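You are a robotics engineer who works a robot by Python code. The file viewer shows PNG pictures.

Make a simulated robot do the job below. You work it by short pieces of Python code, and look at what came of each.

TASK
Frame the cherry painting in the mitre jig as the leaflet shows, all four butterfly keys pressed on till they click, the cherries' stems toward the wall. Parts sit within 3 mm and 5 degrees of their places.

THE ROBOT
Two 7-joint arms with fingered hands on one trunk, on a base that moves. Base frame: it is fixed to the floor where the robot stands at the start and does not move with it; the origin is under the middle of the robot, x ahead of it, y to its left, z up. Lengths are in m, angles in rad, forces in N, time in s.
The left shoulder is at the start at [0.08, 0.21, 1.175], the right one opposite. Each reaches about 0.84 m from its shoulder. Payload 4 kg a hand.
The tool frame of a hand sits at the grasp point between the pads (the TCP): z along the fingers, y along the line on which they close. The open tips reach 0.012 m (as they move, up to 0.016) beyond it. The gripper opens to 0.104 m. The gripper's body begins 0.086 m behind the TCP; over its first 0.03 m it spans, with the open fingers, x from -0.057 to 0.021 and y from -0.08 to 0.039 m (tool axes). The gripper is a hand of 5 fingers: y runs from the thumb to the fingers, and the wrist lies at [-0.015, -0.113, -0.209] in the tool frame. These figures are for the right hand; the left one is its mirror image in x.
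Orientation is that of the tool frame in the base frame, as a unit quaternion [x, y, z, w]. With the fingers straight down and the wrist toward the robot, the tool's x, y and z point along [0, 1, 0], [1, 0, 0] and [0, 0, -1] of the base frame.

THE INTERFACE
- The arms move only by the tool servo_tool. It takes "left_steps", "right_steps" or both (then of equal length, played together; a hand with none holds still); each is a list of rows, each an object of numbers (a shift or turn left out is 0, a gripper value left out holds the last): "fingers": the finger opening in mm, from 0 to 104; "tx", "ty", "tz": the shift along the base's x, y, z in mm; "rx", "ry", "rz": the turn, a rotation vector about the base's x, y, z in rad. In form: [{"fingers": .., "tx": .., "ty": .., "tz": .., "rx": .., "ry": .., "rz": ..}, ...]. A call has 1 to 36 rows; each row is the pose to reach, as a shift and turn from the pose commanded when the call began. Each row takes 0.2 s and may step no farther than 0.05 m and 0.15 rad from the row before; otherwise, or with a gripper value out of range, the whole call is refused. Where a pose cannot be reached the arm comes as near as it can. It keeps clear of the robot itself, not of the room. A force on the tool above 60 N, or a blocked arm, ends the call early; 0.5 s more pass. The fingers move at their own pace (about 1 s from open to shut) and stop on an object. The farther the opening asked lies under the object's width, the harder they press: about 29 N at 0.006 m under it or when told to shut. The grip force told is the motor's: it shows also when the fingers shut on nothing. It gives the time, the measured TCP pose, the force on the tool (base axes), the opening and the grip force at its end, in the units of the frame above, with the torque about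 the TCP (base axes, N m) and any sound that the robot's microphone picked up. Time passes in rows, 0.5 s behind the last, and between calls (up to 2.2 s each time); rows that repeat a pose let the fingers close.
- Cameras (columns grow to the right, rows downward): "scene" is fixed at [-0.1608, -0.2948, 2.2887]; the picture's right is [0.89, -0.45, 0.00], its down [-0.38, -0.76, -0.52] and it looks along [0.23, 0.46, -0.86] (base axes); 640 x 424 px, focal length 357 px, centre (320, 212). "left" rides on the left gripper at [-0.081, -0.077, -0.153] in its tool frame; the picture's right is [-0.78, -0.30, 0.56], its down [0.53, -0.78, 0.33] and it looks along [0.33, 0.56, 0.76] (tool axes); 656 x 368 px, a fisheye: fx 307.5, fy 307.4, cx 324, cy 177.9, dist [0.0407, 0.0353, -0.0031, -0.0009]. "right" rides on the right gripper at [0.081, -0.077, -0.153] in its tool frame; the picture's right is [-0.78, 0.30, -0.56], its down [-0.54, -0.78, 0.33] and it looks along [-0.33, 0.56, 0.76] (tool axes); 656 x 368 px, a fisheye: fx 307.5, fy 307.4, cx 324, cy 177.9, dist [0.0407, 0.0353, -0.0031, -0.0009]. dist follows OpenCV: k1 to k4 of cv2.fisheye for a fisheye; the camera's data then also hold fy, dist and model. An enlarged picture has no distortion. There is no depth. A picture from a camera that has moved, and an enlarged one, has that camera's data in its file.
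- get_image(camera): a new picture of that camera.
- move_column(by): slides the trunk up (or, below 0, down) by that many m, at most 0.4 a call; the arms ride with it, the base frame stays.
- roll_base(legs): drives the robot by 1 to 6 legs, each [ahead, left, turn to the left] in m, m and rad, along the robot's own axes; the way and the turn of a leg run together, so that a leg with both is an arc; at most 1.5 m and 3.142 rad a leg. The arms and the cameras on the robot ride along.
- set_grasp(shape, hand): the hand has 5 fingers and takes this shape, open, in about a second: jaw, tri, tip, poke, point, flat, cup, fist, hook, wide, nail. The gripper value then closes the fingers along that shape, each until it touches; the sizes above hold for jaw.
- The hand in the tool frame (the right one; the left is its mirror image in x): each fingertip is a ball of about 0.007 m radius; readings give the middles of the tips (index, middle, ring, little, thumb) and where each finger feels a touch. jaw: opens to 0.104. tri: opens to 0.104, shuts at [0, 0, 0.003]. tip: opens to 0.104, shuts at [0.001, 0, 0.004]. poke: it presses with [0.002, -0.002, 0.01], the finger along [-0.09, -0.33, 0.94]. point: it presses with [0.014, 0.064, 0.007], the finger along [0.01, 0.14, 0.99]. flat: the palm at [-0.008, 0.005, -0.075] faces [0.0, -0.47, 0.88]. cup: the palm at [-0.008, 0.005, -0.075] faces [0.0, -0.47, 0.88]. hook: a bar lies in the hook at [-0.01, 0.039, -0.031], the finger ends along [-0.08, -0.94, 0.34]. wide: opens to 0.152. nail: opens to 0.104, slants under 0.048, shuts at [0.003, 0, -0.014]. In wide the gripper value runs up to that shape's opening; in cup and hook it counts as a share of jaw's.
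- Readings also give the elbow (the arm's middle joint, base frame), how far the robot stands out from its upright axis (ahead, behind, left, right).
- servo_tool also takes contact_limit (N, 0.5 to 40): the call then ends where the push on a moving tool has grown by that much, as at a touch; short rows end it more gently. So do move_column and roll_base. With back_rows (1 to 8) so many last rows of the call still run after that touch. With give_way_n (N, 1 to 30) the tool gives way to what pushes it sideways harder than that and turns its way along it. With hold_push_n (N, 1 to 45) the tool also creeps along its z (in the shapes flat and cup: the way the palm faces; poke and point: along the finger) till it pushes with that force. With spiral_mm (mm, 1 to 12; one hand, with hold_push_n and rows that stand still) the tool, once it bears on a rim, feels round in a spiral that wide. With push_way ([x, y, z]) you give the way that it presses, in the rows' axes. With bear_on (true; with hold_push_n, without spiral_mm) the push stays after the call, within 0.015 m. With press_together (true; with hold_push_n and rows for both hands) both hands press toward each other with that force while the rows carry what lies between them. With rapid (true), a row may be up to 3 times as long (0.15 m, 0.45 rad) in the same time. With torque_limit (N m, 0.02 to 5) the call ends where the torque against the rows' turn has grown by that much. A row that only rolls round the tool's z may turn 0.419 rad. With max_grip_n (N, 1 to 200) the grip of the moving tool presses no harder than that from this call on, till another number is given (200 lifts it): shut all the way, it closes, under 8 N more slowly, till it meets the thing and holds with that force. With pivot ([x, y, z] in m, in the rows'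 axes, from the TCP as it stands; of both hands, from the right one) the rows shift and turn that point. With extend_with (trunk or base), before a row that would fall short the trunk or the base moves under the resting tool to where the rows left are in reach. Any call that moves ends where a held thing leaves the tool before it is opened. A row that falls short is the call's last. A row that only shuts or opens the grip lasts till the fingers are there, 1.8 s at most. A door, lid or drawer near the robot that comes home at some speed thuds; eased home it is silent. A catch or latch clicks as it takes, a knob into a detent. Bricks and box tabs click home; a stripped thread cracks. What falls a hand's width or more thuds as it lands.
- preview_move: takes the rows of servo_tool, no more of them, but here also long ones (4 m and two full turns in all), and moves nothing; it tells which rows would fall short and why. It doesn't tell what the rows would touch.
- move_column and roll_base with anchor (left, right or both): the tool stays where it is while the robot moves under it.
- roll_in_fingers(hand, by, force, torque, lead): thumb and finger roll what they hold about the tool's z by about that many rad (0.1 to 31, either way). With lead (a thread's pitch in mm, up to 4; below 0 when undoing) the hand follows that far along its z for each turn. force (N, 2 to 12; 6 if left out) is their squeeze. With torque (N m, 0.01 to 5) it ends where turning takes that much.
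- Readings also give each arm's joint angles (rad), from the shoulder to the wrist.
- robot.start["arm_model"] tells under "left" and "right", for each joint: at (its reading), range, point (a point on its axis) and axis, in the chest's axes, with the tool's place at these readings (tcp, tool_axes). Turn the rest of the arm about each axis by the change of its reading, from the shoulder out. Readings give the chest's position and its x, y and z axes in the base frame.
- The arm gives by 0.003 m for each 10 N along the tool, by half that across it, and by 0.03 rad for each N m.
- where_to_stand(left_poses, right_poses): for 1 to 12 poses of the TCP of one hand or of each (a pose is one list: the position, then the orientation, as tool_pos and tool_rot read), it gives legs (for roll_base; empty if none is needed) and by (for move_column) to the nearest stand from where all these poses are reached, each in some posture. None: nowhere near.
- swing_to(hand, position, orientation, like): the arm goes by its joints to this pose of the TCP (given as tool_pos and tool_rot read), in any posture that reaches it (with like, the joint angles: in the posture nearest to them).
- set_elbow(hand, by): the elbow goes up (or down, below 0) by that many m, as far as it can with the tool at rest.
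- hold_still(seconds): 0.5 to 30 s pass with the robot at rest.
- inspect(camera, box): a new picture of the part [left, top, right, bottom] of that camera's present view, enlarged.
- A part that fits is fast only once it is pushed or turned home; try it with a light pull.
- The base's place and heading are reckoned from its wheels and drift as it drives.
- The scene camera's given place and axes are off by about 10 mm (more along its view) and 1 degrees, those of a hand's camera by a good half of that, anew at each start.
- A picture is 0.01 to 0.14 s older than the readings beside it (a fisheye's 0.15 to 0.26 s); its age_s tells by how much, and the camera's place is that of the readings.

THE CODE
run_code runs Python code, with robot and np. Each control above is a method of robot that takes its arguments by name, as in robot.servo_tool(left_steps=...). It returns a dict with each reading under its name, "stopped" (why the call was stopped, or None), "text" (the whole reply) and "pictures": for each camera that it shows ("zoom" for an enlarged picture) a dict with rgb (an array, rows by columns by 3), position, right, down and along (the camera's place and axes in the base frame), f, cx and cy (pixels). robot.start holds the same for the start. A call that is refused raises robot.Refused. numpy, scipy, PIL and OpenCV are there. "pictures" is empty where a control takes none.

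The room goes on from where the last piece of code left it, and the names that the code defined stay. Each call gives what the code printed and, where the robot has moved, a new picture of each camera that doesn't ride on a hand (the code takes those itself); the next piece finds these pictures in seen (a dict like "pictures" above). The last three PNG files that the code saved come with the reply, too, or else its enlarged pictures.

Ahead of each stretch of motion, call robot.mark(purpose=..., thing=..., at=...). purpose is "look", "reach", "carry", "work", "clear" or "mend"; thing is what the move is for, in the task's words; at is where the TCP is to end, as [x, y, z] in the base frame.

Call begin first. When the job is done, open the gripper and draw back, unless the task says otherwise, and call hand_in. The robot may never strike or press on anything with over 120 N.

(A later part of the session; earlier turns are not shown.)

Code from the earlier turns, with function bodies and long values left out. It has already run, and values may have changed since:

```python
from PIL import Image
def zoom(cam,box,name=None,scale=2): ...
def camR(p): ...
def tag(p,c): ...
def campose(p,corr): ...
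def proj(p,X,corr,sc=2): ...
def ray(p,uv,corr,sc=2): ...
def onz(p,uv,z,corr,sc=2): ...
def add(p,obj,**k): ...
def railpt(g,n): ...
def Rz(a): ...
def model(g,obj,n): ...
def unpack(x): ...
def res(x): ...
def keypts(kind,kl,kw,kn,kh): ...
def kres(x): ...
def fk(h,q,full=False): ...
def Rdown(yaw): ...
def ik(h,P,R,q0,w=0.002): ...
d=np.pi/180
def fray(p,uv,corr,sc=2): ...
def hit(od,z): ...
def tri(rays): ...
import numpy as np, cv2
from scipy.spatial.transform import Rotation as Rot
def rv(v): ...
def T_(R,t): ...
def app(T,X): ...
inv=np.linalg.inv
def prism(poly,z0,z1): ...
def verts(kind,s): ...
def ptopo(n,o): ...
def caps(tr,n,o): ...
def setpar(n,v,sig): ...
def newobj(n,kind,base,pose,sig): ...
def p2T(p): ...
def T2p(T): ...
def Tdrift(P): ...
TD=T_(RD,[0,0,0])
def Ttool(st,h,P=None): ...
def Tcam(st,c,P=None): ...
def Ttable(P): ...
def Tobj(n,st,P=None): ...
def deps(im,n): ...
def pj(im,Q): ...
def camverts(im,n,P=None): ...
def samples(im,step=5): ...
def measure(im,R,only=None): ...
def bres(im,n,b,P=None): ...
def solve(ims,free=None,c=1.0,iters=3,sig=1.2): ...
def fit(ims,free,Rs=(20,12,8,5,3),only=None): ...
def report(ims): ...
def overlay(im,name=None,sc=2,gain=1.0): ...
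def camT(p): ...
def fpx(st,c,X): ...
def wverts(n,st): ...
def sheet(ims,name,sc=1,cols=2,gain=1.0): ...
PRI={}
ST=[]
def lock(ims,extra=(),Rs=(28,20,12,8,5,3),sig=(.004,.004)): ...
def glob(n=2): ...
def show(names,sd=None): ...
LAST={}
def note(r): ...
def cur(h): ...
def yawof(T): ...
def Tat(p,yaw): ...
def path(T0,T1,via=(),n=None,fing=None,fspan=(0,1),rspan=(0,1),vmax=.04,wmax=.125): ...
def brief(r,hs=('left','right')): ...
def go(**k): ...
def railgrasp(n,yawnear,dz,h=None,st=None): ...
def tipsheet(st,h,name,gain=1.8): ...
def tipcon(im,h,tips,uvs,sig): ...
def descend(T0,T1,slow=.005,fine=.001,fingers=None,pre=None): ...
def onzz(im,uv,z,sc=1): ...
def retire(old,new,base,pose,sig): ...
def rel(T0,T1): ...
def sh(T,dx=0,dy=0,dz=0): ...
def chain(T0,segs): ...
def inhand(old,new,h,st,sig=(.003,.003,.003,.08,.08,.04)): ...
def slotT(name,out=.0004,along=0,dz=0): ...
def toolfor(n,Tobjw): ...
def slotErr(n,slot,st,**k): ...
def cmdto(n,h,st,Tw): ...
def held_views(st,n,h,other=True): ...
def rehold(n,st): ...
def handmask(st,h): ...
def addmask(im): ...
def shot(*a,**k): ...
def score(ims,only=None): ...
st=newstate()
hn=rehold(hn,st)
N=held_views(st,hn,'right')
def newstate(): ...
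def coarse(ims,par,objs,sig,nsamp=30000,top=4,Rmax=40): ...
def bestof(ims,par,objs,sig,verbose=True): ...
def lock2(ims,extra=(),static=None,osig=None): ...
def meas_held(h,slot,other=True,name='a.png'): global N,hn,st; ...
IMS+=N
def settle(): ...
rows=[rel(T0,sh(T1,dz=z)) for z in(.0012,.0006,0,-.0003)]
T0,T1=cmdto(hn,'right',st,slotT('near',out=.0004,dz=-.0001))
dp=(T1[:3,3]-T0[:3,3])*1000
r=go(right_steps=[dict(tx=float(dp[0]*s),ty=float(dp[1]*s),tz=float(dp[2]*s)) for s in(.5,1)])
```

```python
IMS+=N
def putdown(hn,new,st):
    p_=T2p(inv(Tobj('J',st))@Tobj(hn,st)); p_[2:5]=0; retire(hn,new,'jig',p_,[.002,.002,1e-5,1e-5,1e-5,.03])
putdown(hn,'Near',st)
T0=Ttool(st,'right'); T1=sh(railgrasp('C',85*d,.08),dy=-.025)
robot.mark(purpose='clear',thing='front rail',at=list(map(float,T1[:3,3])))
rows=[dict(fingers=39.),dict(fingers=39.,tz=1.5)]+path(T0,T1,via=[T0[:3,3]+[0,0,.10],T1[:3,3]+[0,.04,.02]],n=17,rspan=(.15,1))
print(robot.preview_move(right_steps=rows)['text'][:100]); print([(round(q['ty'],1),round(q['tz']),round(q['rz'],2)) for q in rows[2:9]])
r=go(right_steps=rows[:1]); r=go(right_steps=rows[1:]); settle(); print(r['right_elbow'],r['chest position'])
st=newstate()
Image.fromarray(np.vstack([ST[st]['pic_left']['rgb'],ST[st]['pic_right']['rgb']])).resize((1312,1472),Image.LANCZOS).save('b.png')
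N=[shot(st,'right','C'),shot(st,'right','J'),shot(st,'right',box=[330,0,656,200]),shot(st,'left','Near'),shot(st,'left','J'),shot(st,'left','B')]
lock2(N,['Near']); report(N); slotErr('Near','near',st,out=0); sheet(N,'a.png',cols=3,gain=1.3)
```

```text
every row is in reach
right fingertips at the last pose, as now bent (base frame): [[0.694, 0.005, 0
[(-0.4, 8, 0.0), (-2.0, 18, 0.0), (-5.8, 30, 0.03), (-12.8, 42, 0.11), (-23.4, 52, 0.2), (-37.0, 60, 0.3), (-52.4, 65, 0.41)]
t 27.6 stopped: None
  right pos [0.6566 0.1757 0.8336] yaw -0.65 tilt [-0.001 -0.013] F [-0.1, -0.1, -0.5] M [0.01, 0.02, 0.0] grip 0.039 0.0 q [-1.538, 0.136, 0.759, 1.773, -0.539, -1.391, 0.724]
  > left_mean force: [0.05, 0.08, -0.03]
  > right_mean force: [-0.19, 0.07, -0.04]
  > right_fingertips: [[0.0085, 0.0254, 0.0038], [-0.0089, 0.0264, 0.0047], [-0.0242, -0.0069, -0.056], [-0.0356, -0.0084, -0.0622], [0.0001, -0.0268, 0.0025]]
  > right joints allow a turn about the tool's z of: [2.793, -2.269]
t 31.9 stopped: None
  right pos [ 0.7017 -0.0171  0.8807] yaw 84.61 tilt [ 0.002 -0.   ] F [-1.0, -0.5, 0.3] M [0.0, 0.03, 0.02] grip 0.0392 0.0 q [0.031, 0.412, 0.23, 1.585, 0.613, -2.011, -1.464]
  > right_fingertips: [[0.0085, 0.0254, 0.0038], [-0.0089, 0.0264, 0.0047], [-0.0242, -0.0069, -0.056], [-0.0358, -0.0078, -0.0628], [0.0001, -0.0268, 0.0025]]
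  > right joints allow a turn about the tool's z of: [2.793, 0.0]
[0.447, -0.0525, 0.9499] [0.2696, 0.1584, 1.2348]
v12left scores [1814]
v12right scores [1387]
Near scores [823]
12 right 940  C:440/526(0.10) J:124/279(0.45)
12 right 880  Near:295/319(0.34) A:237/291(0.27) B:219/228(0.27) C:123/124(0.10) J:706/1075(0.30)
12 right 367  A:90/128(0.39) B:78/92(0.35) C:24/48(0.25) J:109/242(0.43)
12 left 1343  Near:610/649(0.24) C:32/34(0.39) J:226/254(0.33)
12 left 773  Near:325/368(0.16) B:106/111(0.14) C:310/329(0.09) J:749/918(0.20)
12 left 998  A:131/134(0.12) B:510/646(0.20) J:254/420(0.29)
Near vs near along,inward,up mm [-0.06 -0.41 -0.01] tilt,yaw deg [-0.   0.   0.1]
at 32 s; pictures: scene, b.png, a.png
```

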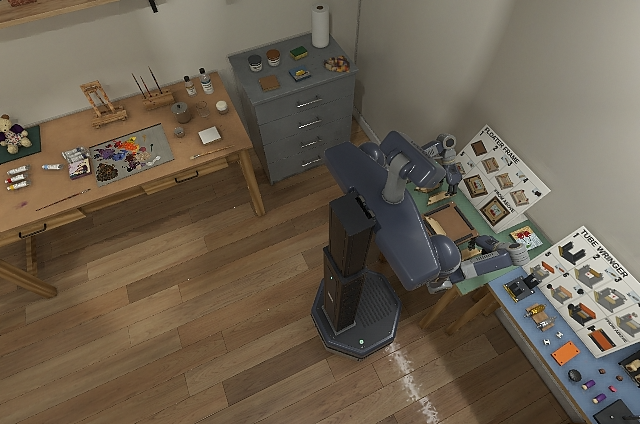

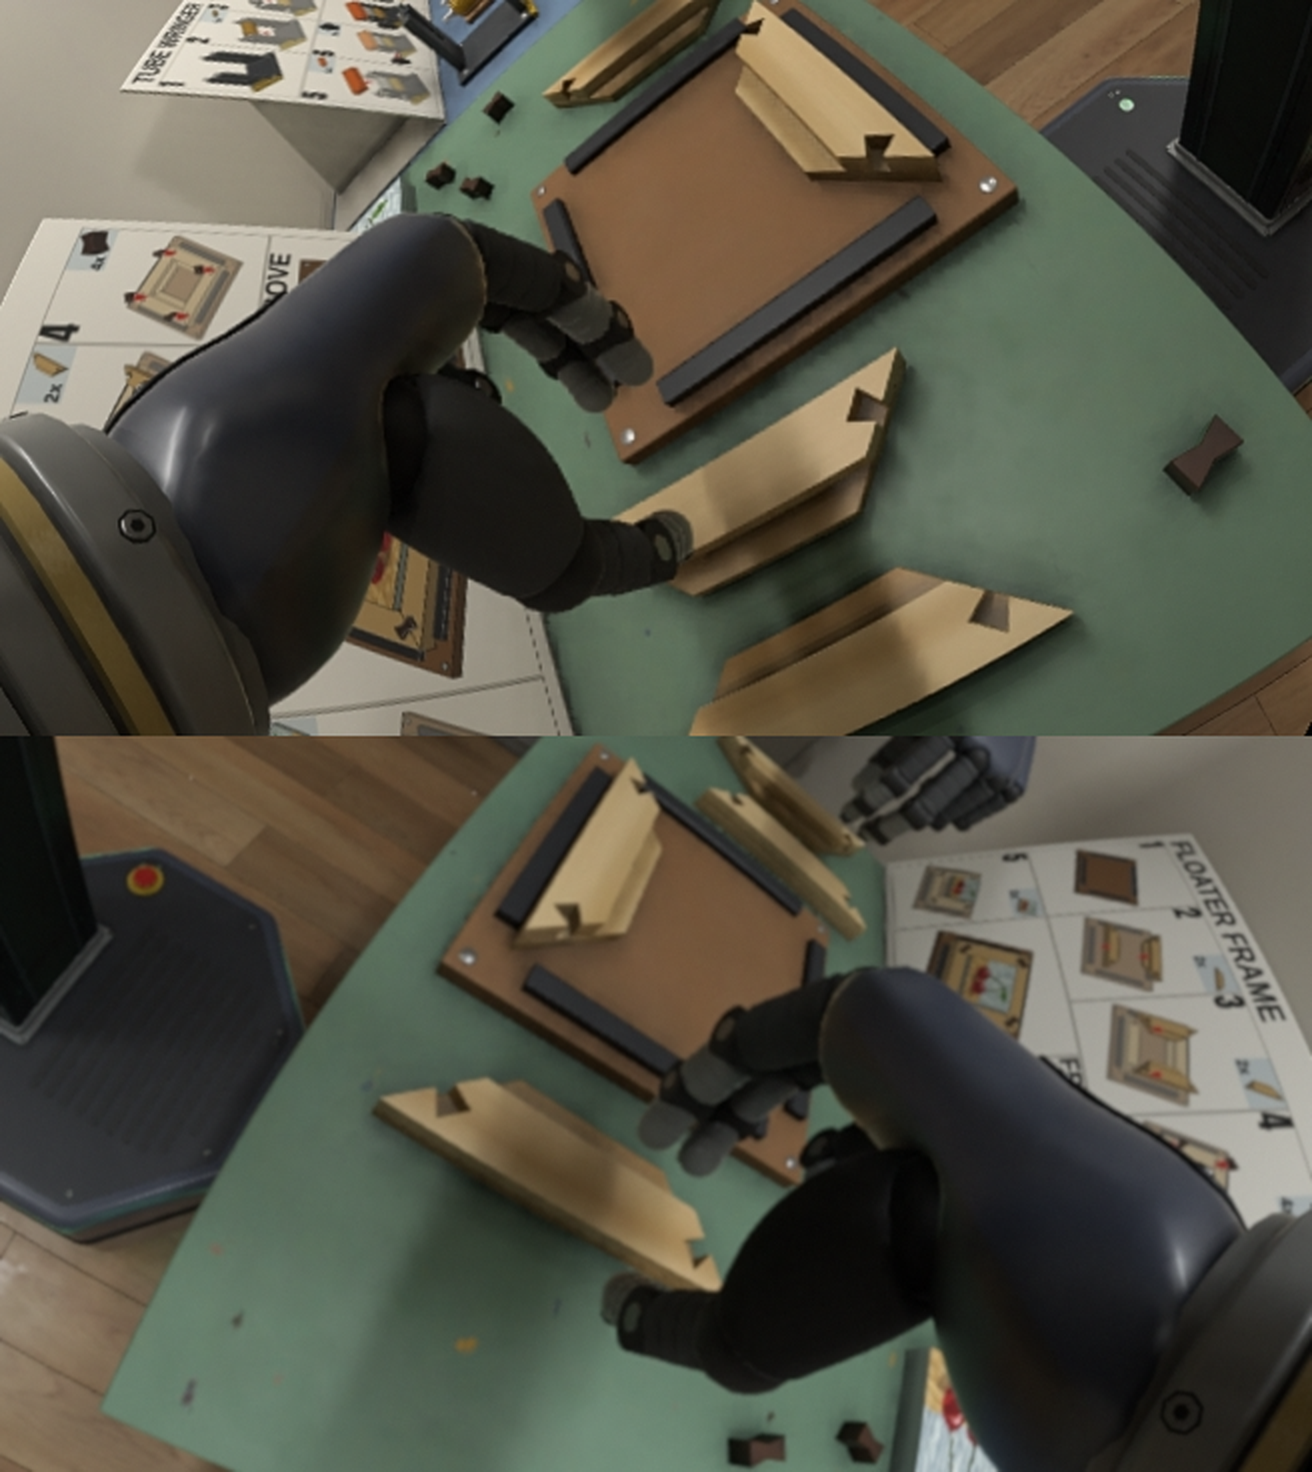

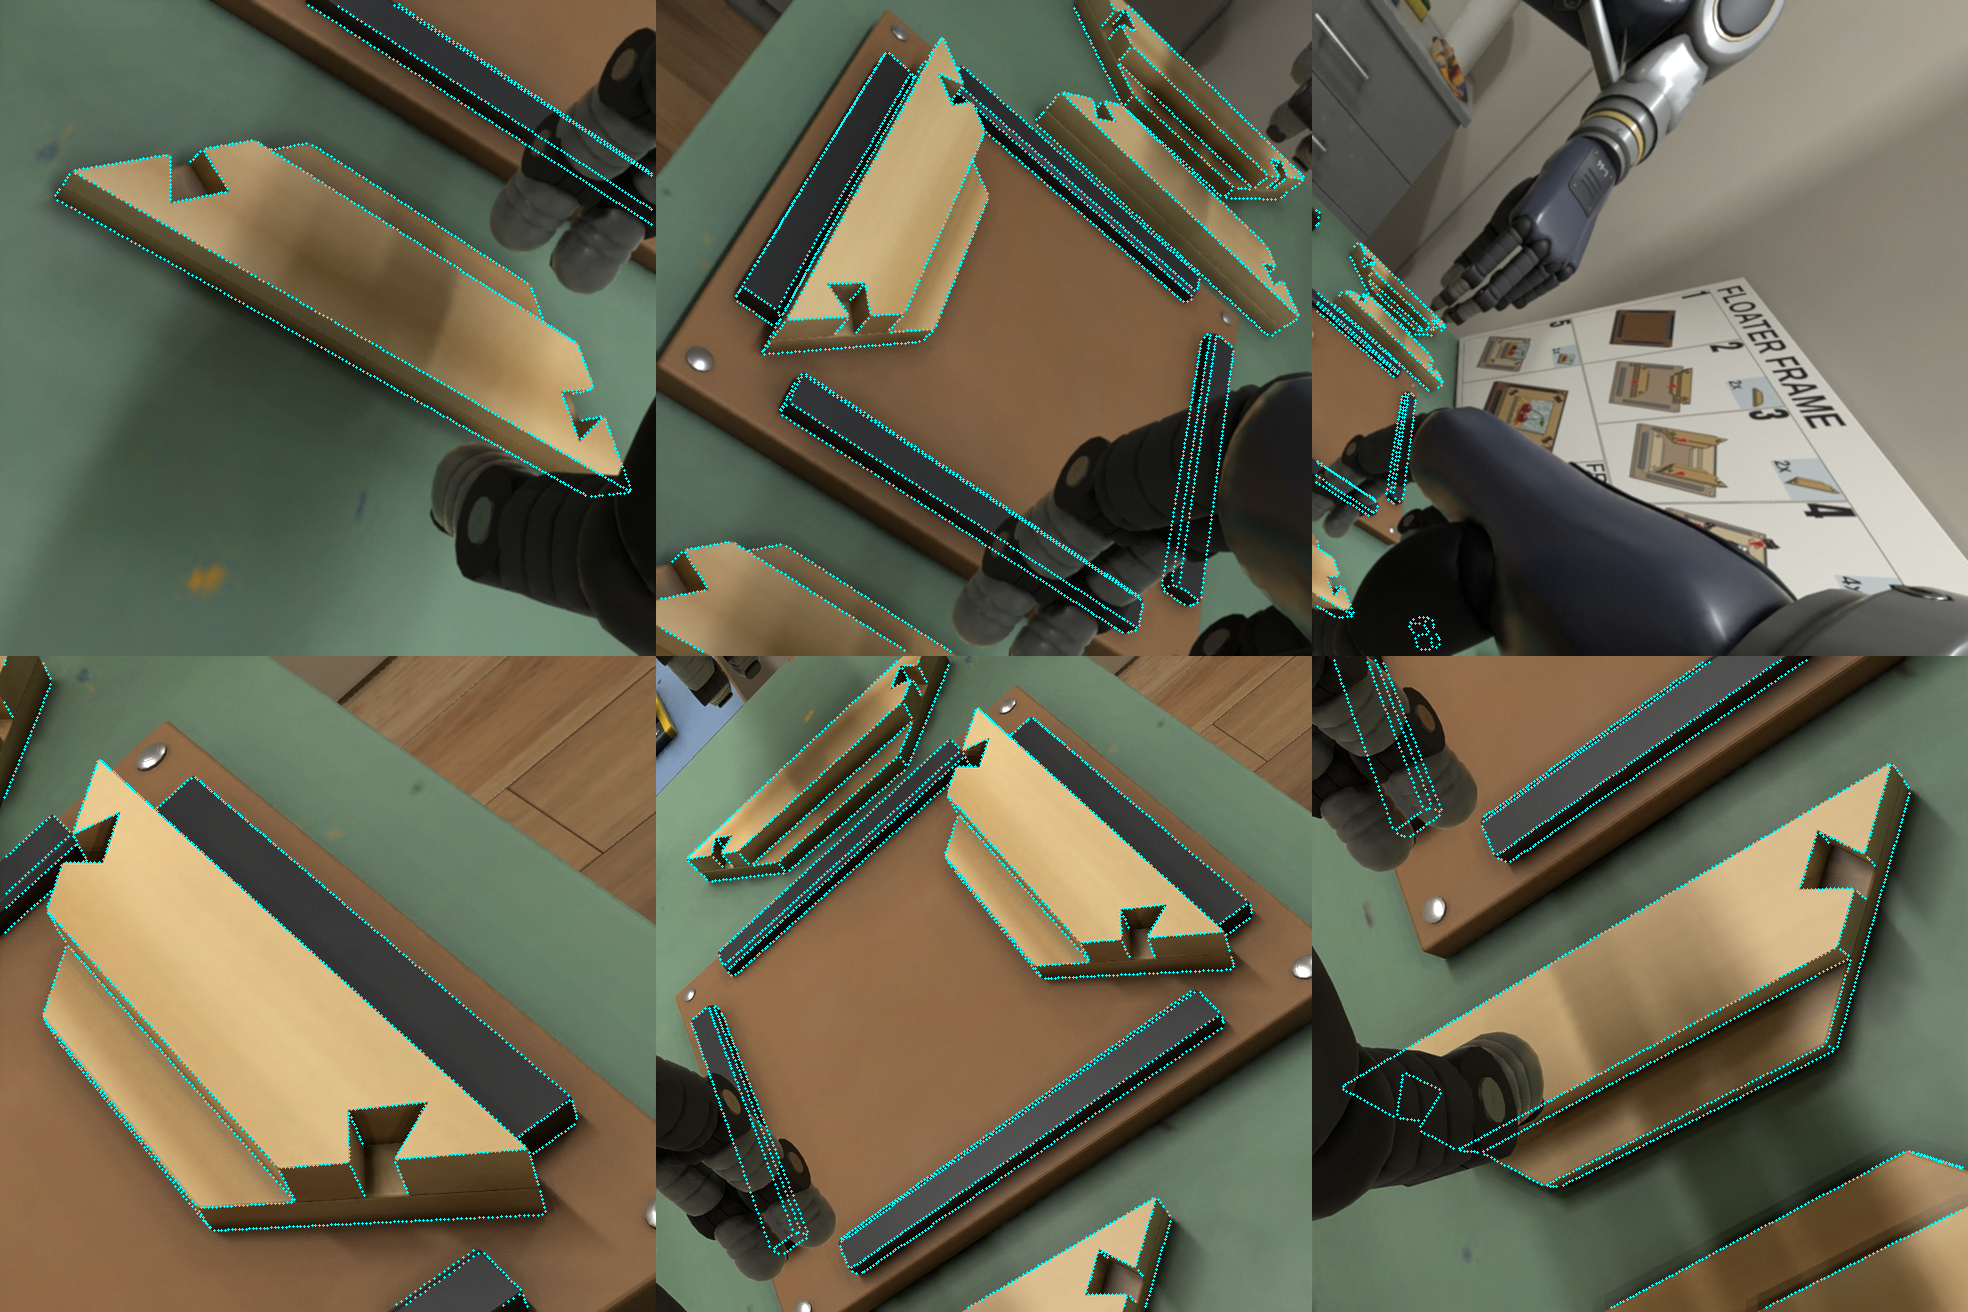

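```python
IMS+=N; sd=glob(1); show(['zt','he_left','he_right','sh_rail','sh_jig','Near'],sd)
def ease(T0,T1,fingers=None,n=None):
    via=[np.r_[T1[:2,3],T0[2,3]*.75+T1[2,3]*.25],np.r_[T1[:2,3],T0[2,3]*.5+T1[2,3]*.5]]
    n=n or max(3,int(np.ceil(np.linalg.norm(T0[:3,3]-T1[:3,3])/.009)))
    rows=path(T0,T1,via=via,n=n,rspan=(0,.6))
    if fingers is not None: rows[0]['fingers']=fingers
    return rows
T1=railgrasp('B',-94*d,.0197); robot.mark(purpose='reach',thing='back rail',at=list(map(float,T1[:3,3])))
r=go(left_steps=ease(Ttool(st,'left'),T1,fingers=38),contact_limit=4); settle()
def meas_grasp(h,n,name='a.png'):
    global st,N
    st=newstate(); N=[i for i in(shot(st,h,n,pad=20),shot(st,h,box=[300,0,656,368] if h=='left' else [0,0,356,368])) if i]
    lock2(N); report(N); e=T2p(inv(Tobj(n,st))@Ttool(st,h)@TD); print('tool in',n,(e[:3]*1000).round(1),(e[3:]/d).round(1)); sheet(N,name,gain=1.3); return e
e=meas_grasp('left','B')
```

```text
zt [802.14] [0.69]
he_left [ 3.84  4.58 -1.9  -3.97  3.71  4.73] [0.41 0.44 0.77 1.37 1.04 1.59]
he_right [-3.67 -0.61  8.55  4.3   2.23 -2.16] [0.41 0.43 0.71 1.44 1.18 1.65]
sh_rail [163.92  29.86  43.9   18.88   7.99  25.29   3.88   6.89  11.18] [0.25 0.05 0.07 0.03 0.03 0.04 0.02 0.02 0.02]
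sh_jig [82.79 96.44 69.74  6.7   2.18  1.66] [0.13 0.15 0.11 0.02 0.01 0.02]
Near [  -82.36     0.04    -0.01     0.       0.   -1569.  ] [0.13 0.04 0.01 0.01 0.01 0.3 ]
t 35.4 stopped: None
  left pos [0.7823 0.3163 0.823 ] yaw -93.78 tilt [ 0. -0.] F [0.0, 0.9, 0.0] M [0.0, 0.01, 0.0] grip 0.0392 0.1 q [0.396, 0.672, -0.473, 1.04, 0.937, -1.662, -1.56]
  > left_fingertips: [[-0.0096, 0.0259, 0.0043], [0.0089, 0.0257, 0.0034], [0.0246, -0.0077, -0.0551], [0.0358, -0.0078, -0.0622], [0.0004, -0.0274, 0.0029]]
  > left joints allow a turn about the tool's z of: [1.571, -4.538]
v13left scores [959]
13 left 765  A:131/149(0.11) B:329/602(0.24) J:218/466(0.12)
13 left 210  A:150/170(0.17) B:71/158(0.28) C:80/91(0.21) Near:94/104(0.26) J:192/276(0.19) P:14/44(0.34) K1:4/8(0.24) K3:6/8(0.24) K4:48/57(0.40)
tool in B [-0.8 14.9 20. ] [ -0.1   0.1 -90. ]
at 36 s; pictures: scene, a.png
```

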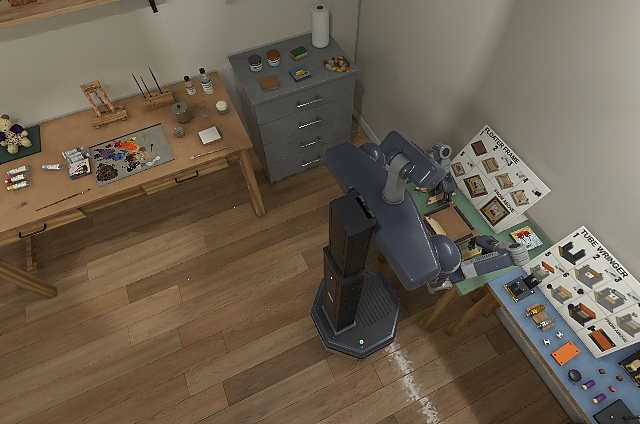

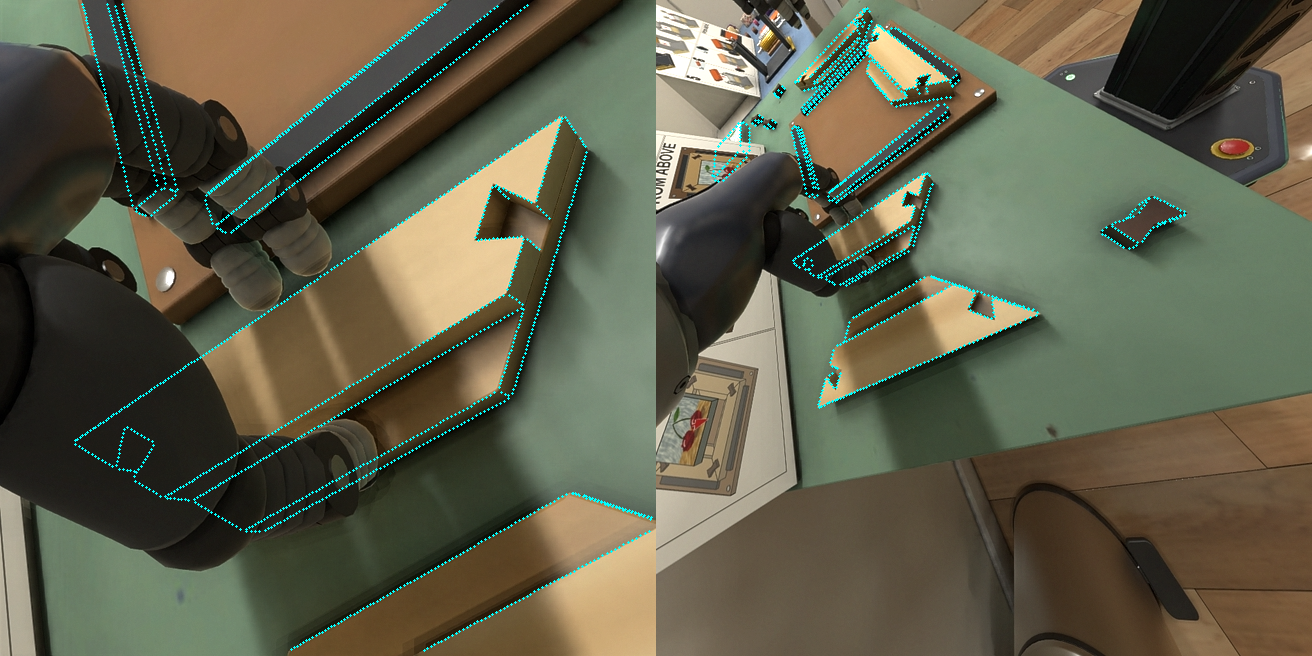

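```python
IMS+=N
r=go(left_steps=[{'fingers':0}],max_grip_n=12)
inhand('B','Bh','left',st); hn='Bh'
T0=Ttool(st,'left'); T1=toolfor(hn,slotT('far',out=0,dz=.014)); print(T1[:3,3],yawof(T1)/d)
robot.mark(purpose='carry',thing='back rail',at=list(map(float,T1[:3,3]-[0,0,.014])))
rows=path(T0,T1,via=[T0[:3,3]+[0,0,.085],T0[:3,3]*.5+T1[:3,3]*.5+[-.01,0,.045],T1[:3,3]+[0,0,.05]],n=19,rspan=(.13,.92))
print(robot.preview_move(left_steps=rows)['text'][:60])
r=go(left_steps=rows); settle(); e=meas_held('left','far'); report(N)
```

```text
t 37.0 stopped: None
  left pos [0.7824 0.3164 0.8233] yaw -93.78 tilt [ 0.002 -0.   ] F [0.0, 0.7, -0.6] M [0.0, 0.0, -0.05] grip 0.0261 12.0 q [0.396, 0.67, -0.473, 1.042, 0.937, -1.662, -1.56]
  > left_mean force: [-0.02, 0.06, 0.24]
  > left_fingertips: [[-0.009, 0.019, 0.0044], [0.0086, 0.0187, 0.0044], [0.0244, -0.008, -0.0569], [0.0356, -0.008, -0.0624], [-0.0006, -0.0217, 0.0027]]
  > left_touch: [[-0.009, 0.0148, 0.004], [0.0101, 0.0141, 0.0033], -, -, [0.0004, -0.0152, 0.002]]
  > right_mean force: [0.07, -0.27, 0.06]
  > left joints allow a turn about the tool's z of: [1.571, -4.538]
[0.7883 0.1674 0.8482] -2.272822671434035
every row is in reach
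left fingertips at the last pose, as n
t 41.8 stopped: None
  left pos [0.7886 0.1701 0.8482] yaw -2.27 tilt [0.    0.006] F [0.5, -0.2, -0.6] M [0.0, 0.0, -0.05] grip 0.0234 12.3 q [-0.122, 0.408, -0.496, 1.506, -0.168, -1.33, 0.599]
  > left_fingertips: [[-0.0099, 0.0179, 0.0041], [0.0088, 0.0178, 0.004], [0.0253, -0.0038, -0.0659], [0.0379, -0.0052, -0.07], [-0.0006, -0.0217, 0.0027]]
  > left_touch: [[-0.0097, 0.0139, 0.0036], [0.0094, 0.0129, 0.0037], -, -, [0.0009, -0.0162, 0.0036]]
  > left joints allow a turn about the tool's z of: [2.618, -2.094]
v14left scores [832]
v14right scores [945]
Bh_14 scores [619, 619]
Bh_14 vs far along,inward,up mm [ 4.1  2.2 13.2] tilt,yaw deg [-0.48  0.11  1.4 ]
Bh_14 [  12.34    0.96  -20.65   -4.96  -10.65 1597.08] 
v14left [-1.8   2.21  0.39 -1.44 -0.89 -1.22] 
true [0.7889 0.1713 0.8481] cam [0.7907 0.1691 0.8477] read [0.7886 0.1701 0.8482]
14 left 761  Bh_14:340/605(0.11) J:53/242(0.28)
14 left 398  Bh_14:160/312(0.13) C:294/329(0.19) Near:359/398(0.22) J:500/703(0.50)
14 right 1372  Bh_14:150/526(0.17) J:142/409(0.39)
14 right 880  Bh_14:103/335(0.23) A:264/291(0.31) C:124/126(0.12) Near:303/327(0.34) J:619/855(0.38)
at 42 s; pictures: scene, a.png
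```

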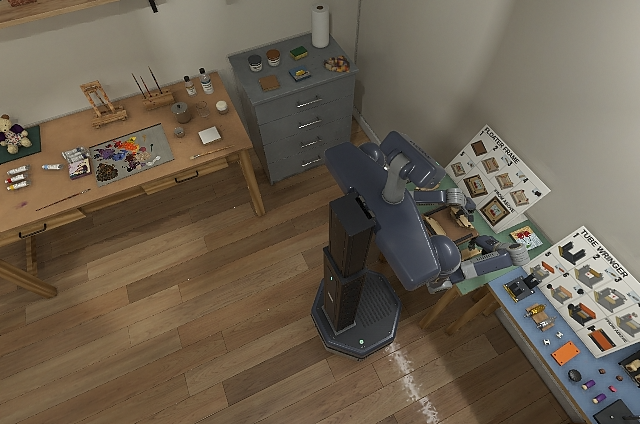

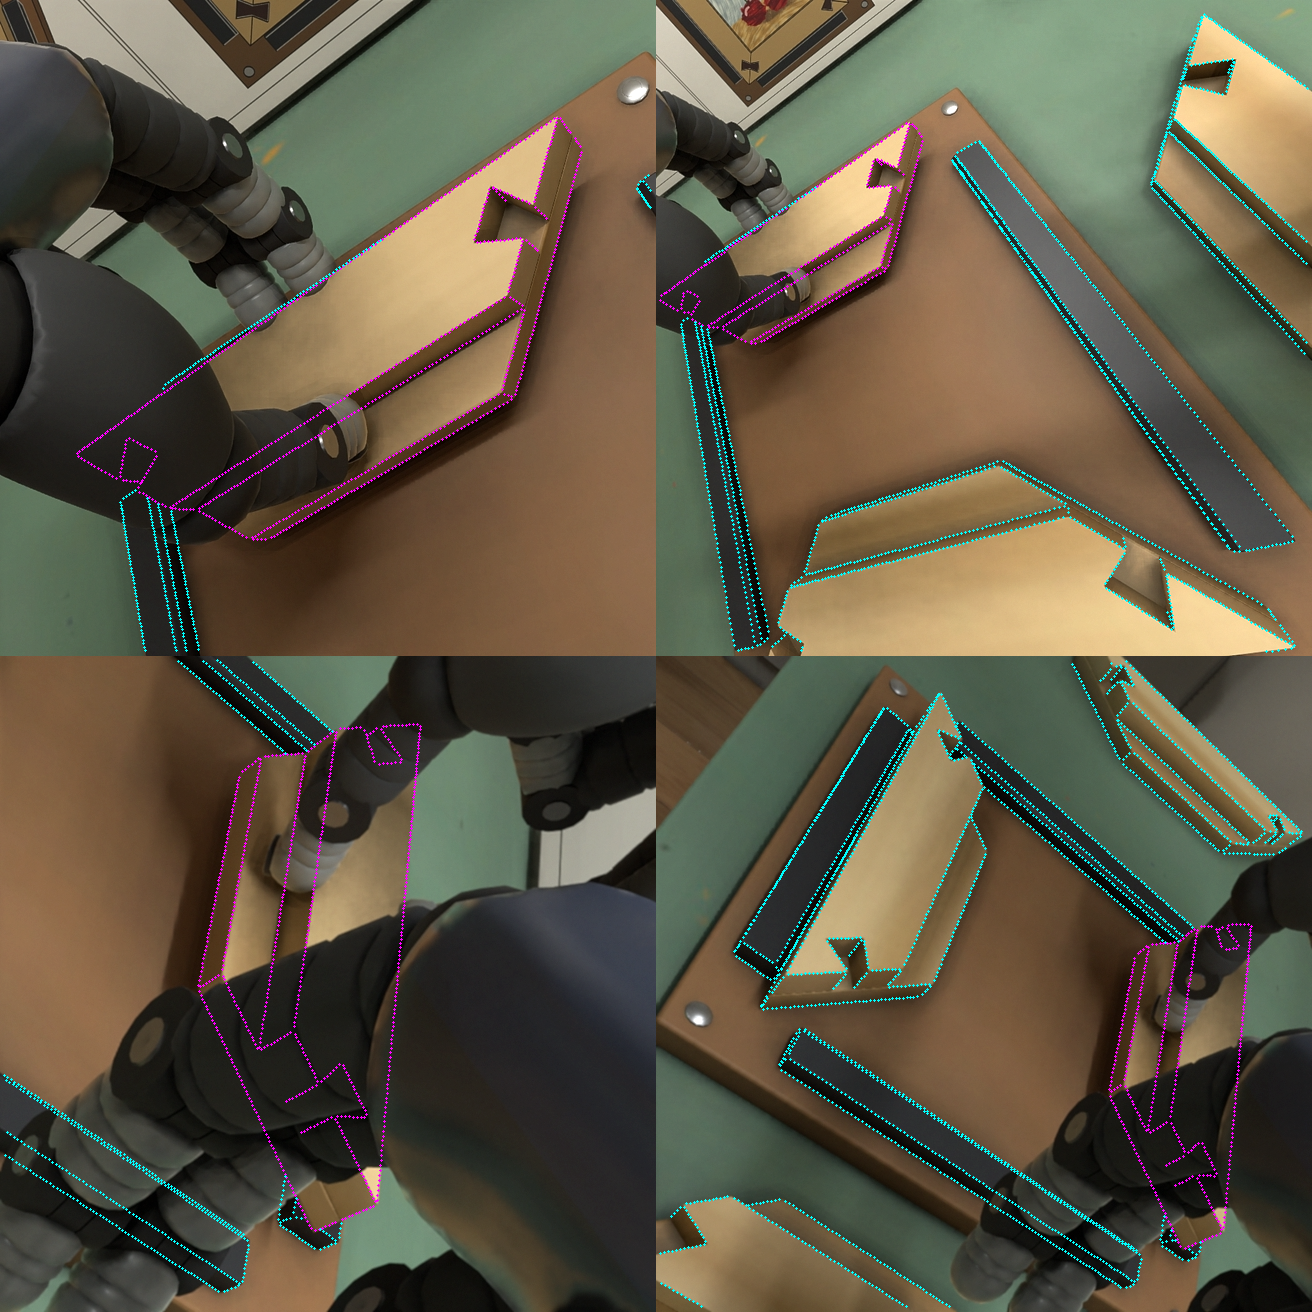

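```python
IMS+=N
def cmdto2(n,h,st,Tw,tilt=False,yaw=True,c=(0,.015,0)):
    """turn about the vertical only (unless tilt), and bring the point c of the part to its place"""
    T0=Ttool(st,h); To=Tobj(n,st); dR=Tw[:3,:3]@To[:3,:3].T
    if not tilt: dR=Rz(Rot.from_matrix(dR).as_rotvec()[2]) if yaw else np.eye(3)
    c=np.array(c,float); p0=app(To,c); p1=app(Tw,c)
    return T0,T_(dR@T0[:3,:3],p1+dR@(T0[:3,3]-p0))
T0,T1=cmdto2(hn,'left',st,slotT('far',out=0,dz=.0015))
r=go(left_steps=ease(T0,T1,n=5),contact_limit=4); settle(); e=meas_held('left','far')
```

```text
t 43.7 stopped: None
  left pos [0.7894 0.1652 0.8349] yaw -3.49 tilt [0.002 0.004] F [0.2, 0.2, -1.0] M [-0.03, -0.04, 0.0] grip 0.0234 12.3 q [-0.126, 0.4, -0.501, 1.471, -0.168, -1.278, 0.595]
  > left_fingertips: [[-0.0099, 0.0179, 0.0041], [0.0088, 0.0178, 0.004], [0.0253, -0.0038, -0.0659], [0.0379, -0.0052, -0.07], [-0.001, -0.0229, 0.0035]]
  > left_touch: [[-0.0102, 0.0139, 0.0038], [0.0096, 0.0124, 0.0041], -, -, [0.0002, -0.0165, 0.0041]]
  > left joints allow a turn about the tool's z of: [2.443, -2.094]
v15left scores [942]
v15right scores [976]
Bh_15 scores [534]
Bh_15 vs far along,inward,up mm [-1.7   0.37  0.89] tilt,yaw deg [-0.94  0.23  0.08]
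Bh_15 [  12.42    0.93  -20.58   -4.98  -14.55 1596.77] 
v15left [-0.16  1.9  -0.08 -1.86 -0.94 -2.86] 
true [0.7903 0.1658 0.8356] cam [0.7904 0.1639 0.8357] read [0.7893 0.1653 0.835 ]
at 44 s; pictures: scene, a.png
```

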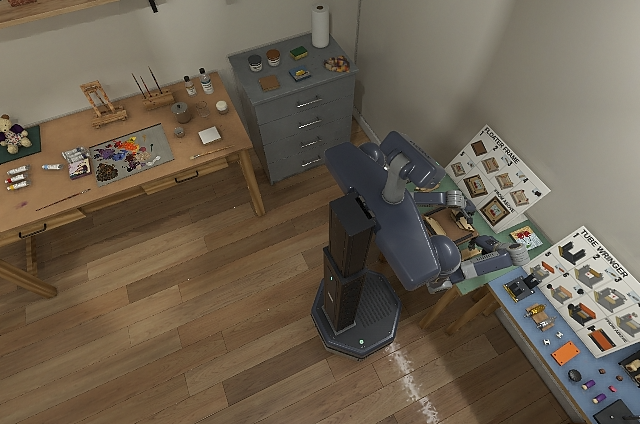

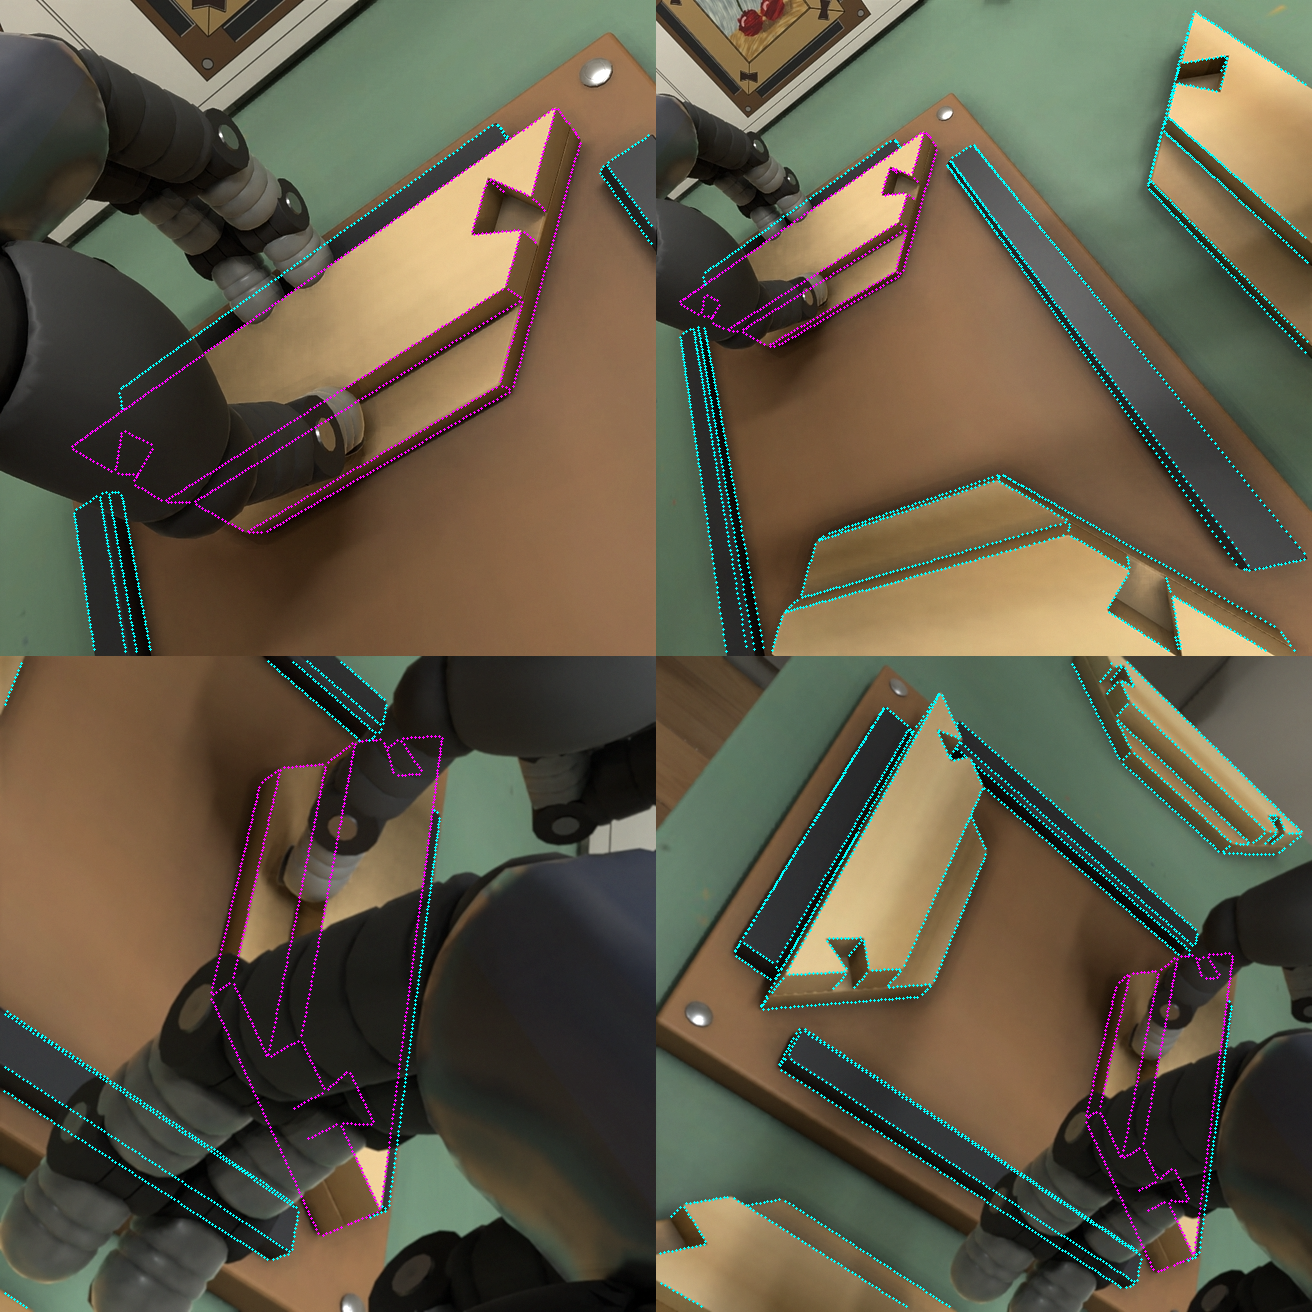

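```python
def nudge(h,Tw,n=2,**k):
    T0,T1=cmdto2(hn,h,st,Tw,yaw=False); dp=(T1[:3,3]-T0[:3,3])*1000; print('nudge',dp)
    rows=[dict(tx=float(dp[0]*min(1,(i+1)*1.5/n)),ty=float(dp[1]*min(1,(i+1)*1.5/n)),tz=float(dp[2]*(i+1)/n)) for i in range(n)]
    r=go(**{h+'_steps':rows},**k); settle(); print(LAST[h+'_mean force']); return r
nudge('left',slotT('far',out=.0004,dz=.0001)); e=meas_held('left','far')
```

```text
nudge [ 0.839   1.69   -0.5425]
t 44.9 stopped: None
  left pos [0.7926 0.1682 0.8358] yaw -3.49 tilt [0.002 0.004] F [-0.4, 0.2, 0.1] M [-0.03, -0.02, 0.02] grip 0.0235 11.9 q [-0.12, 0.4, -0.497, 1.473, -0.164, -1.278, 0.586]
  > left_fingertips: [[-0.0085, 0.0188, 0.0032], [0.0088, 0.0178, 0.004], [0.0253, -0.0038, -0.0659], [0.0379, -0.0052, -0.07], [0.0, -0.0218, 0.0028]]
  > left_touch: [[-0.0083, 0.0144, 0.0041], [0.0091, 0.0131, 0.0047], -, -, [0.0001, -0.0161, 0.0041]]
  > left joints allow a turn about the tool's z of: [2.443, -2.094]
[-0.62, -0.06, -0.46]
v16left scores [998]
v16right scores [954]
Bh_16 scores [528, 528]
Bh_16 vs far along,inward,up mm [ 1.04 -0.64  1.22] tilt,yaw deg [-0.63  0.28 -0.01]
Bh_16 [  12.32    1.1   -20.63   -6.73   -9.3  1595.21] 
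v16left [-1.31  1.84 -0.58 -1.53 -0.01 -0.78] 
true [0.7915 0.1683 0.836 ] cam [0.7928 0.1665 0.8366] read [0.7926 0.1682 0.8358]
at 45 s; pictures: scene, a.png
```

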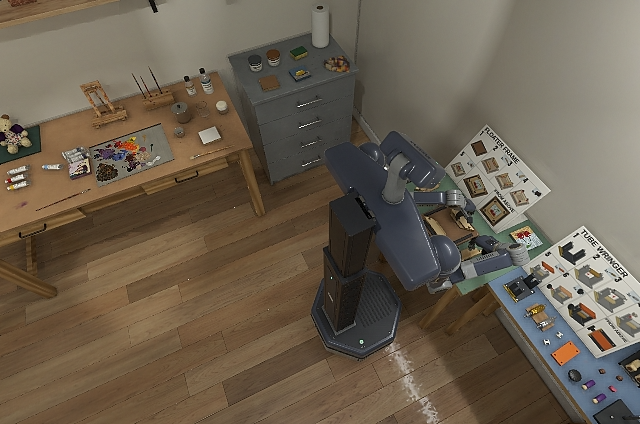

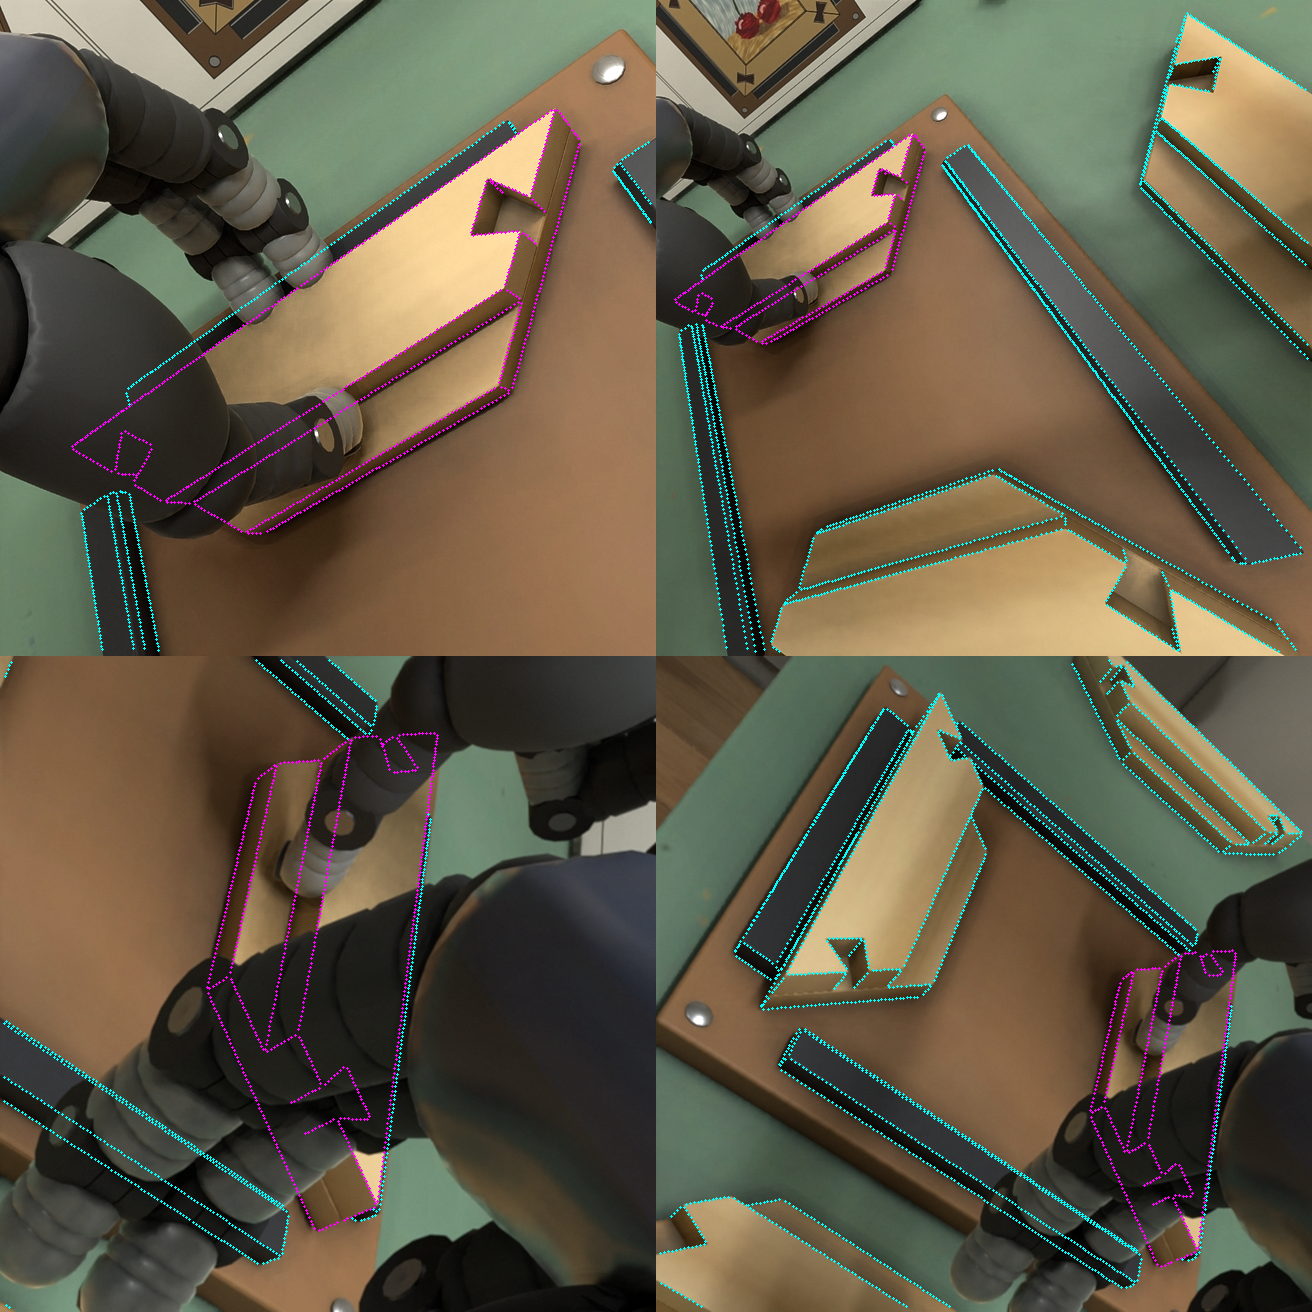

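```python
nudge('left',slotT('far',out=.0005,along=.0003,dz=-.0002),n=3); e=meas_held('left','far')
```

```text
nudge [-0.1724 -0.7364 -1.2528]
t 46.2 stopped: None
  left pos [0.7926 0.1682 0.8353] yaw -3.49 tilt [0.002 0.004] F [-0.6, -0.9, -0.8] M [0.02, 0.01, 0.0] grip 0.0235 12.0 q [-0.12, 0.4, -0.497, 1.471, -0.164, -1.276, 0.588]
  > left_fingertips: [[-0.0085, 0.0188, 0.0032], [0.0088, 0.0178, 0.004], [0.0253, -0.0038, -0.0659], [0.0379, -0.0052, -0.07], [0.0, -0.0218, 0.0028]]
  > left_touch: [[-0.0083, 0.0145, 0.0043], [0.0084, 0.0124, 0.0043], -, -, [0.0001, -0.0164, 0.0045]]
  > left joints allow a turn about the tool's z of: [2.443, -2.094]
[-0.77, 0.12, -0.58]
v17left scores [988]
v17right scores [957]
Bh_17 scores [539]
Bh_17 vs far along,inward,up mm [ 1.15 -0.64  0.5 ] tilt,yaw deg [-0.59  0.06 -0.07]
Bh_17 [  12.34    1.14  -20.59   -2.82   -8.64 1593.97] 
v17left [-0.75  1.34  0.58  0.5  -0.56 -1.79] 
true [0.7915 0.1684 0.8353] cam [0.7922 0.1671 0.8347] read [0.7907 0.1666 0.8349]
at 47 s; pictures: scene, a.png
```

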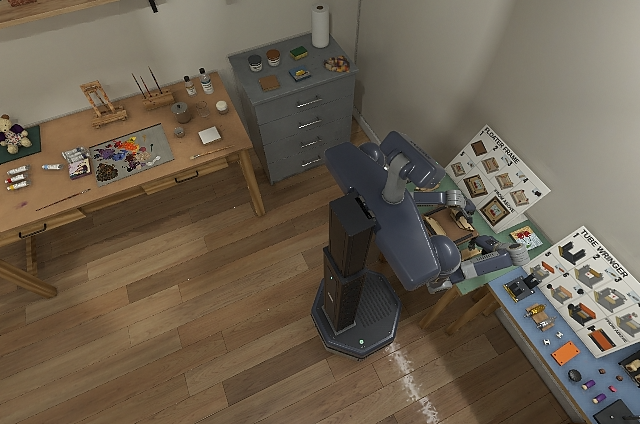

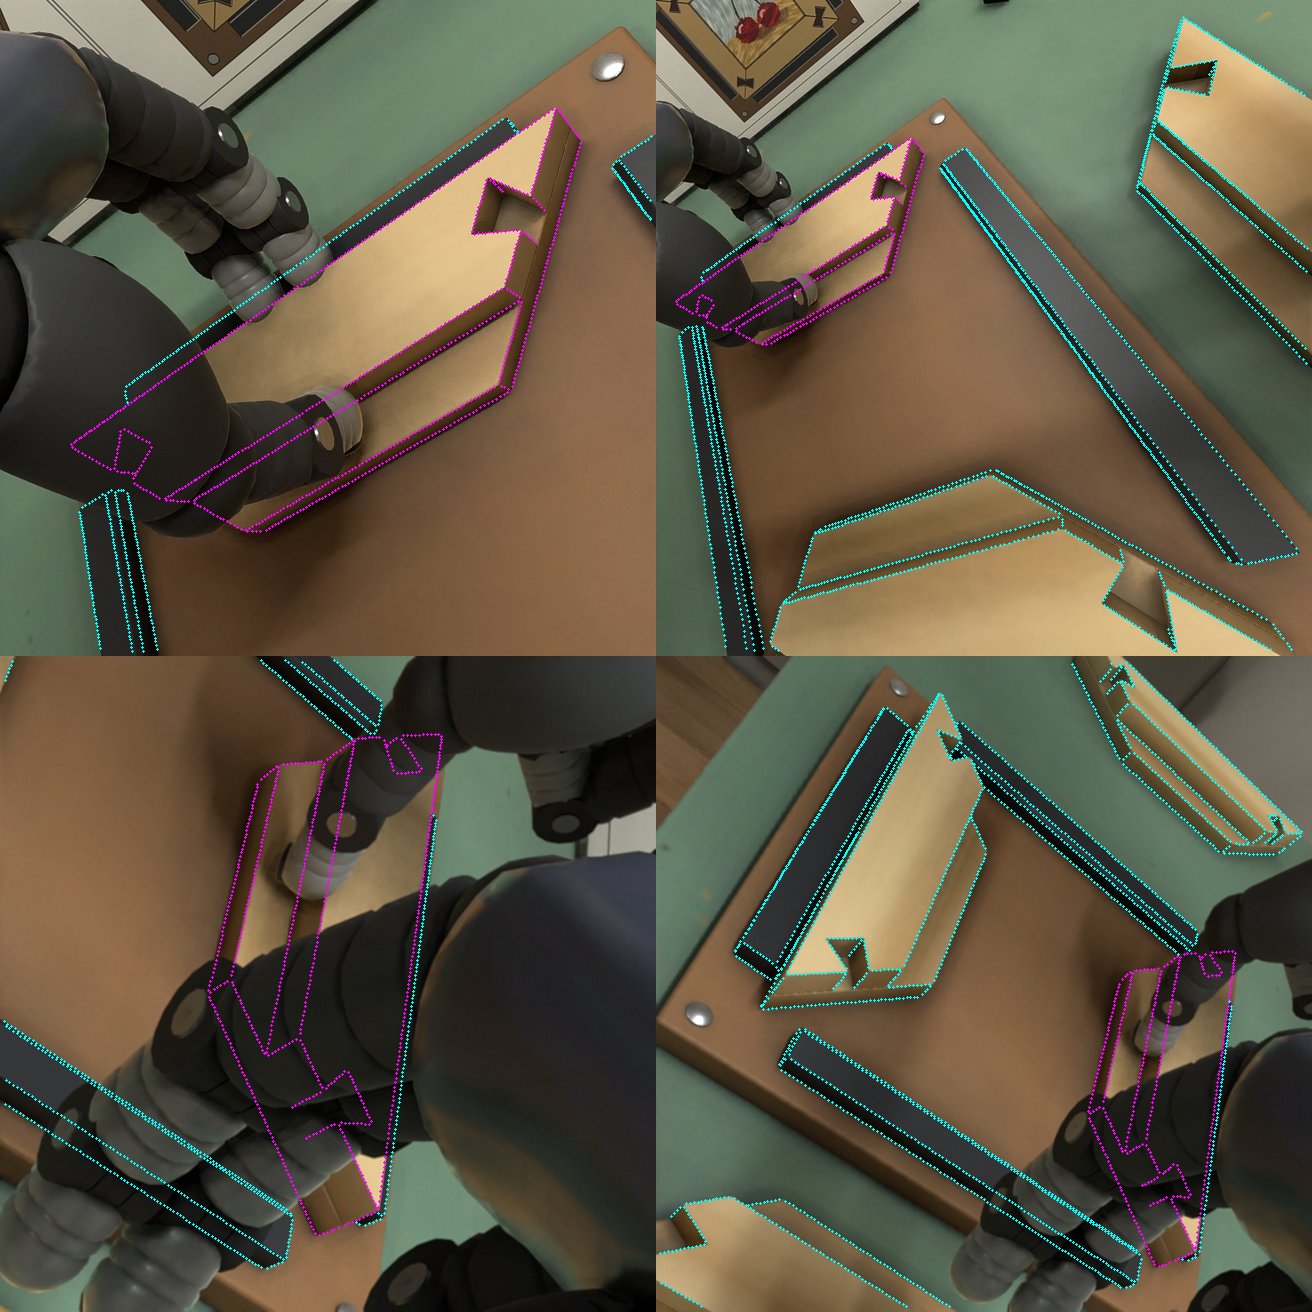

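```python
nudge('left',slotT('far',out=.0005,along=.0003,dz=-.0001),n=2); e=meas_held('left','far')
```

```text
nudge [-0.1771 -0.8629 -0.4468]
t 47.4 stopped: None
  left pos [0.7902 0.1681 0.8335] yaw -3.49 tilt [0.002 0.004] F [0.5, 1.0, 0.2] M [0.01, 0.03, 0.01] grip 0.0235 12.4 q [-0.124, 0.398, -0.499, 1.47, -0.168, -1.274, 0.593]
  > left_fingertips: [[-0.0085, 0.0188, 0.0032], [0.0088, 0.0178, 0.004], [0.0253, -0.0038, -0.0659], [0.0379, -0.0052, -0.07], [0.0, -0.0218, 0.0028]]
  > left_touch: [[-0.0072, 0.0137, 0.0034], [0.0088, 0.0143, 0.0037], -, -, [-0.0005, -0.0159, 0.0029]]
  > left joints allow a turn about the tool's z of: [2.443, -2.094]
[0.48, 0.76, 0.97]
v18left scores [1008]
v18right scores [972]
Bh_18 scores [540]
Bh_18 vs far along,inward,up mm [-0.01 -0.05 -0.06] tilt,yaw deg [-0.   -0.12 -0.52]
Bh_18 [  12.26    1.34  -20.46   -0.21    2.03 1586.32] 
v18left [-1.3   0.5  -0.79  0.89 -1.09 -2.06] 
true [0.7909 0.167  0.8346] cam [0.7922 0.1665 0.8354] read [0.7901 0.1679 0.8335]
at 48 s; pictures: scene, a.png
```

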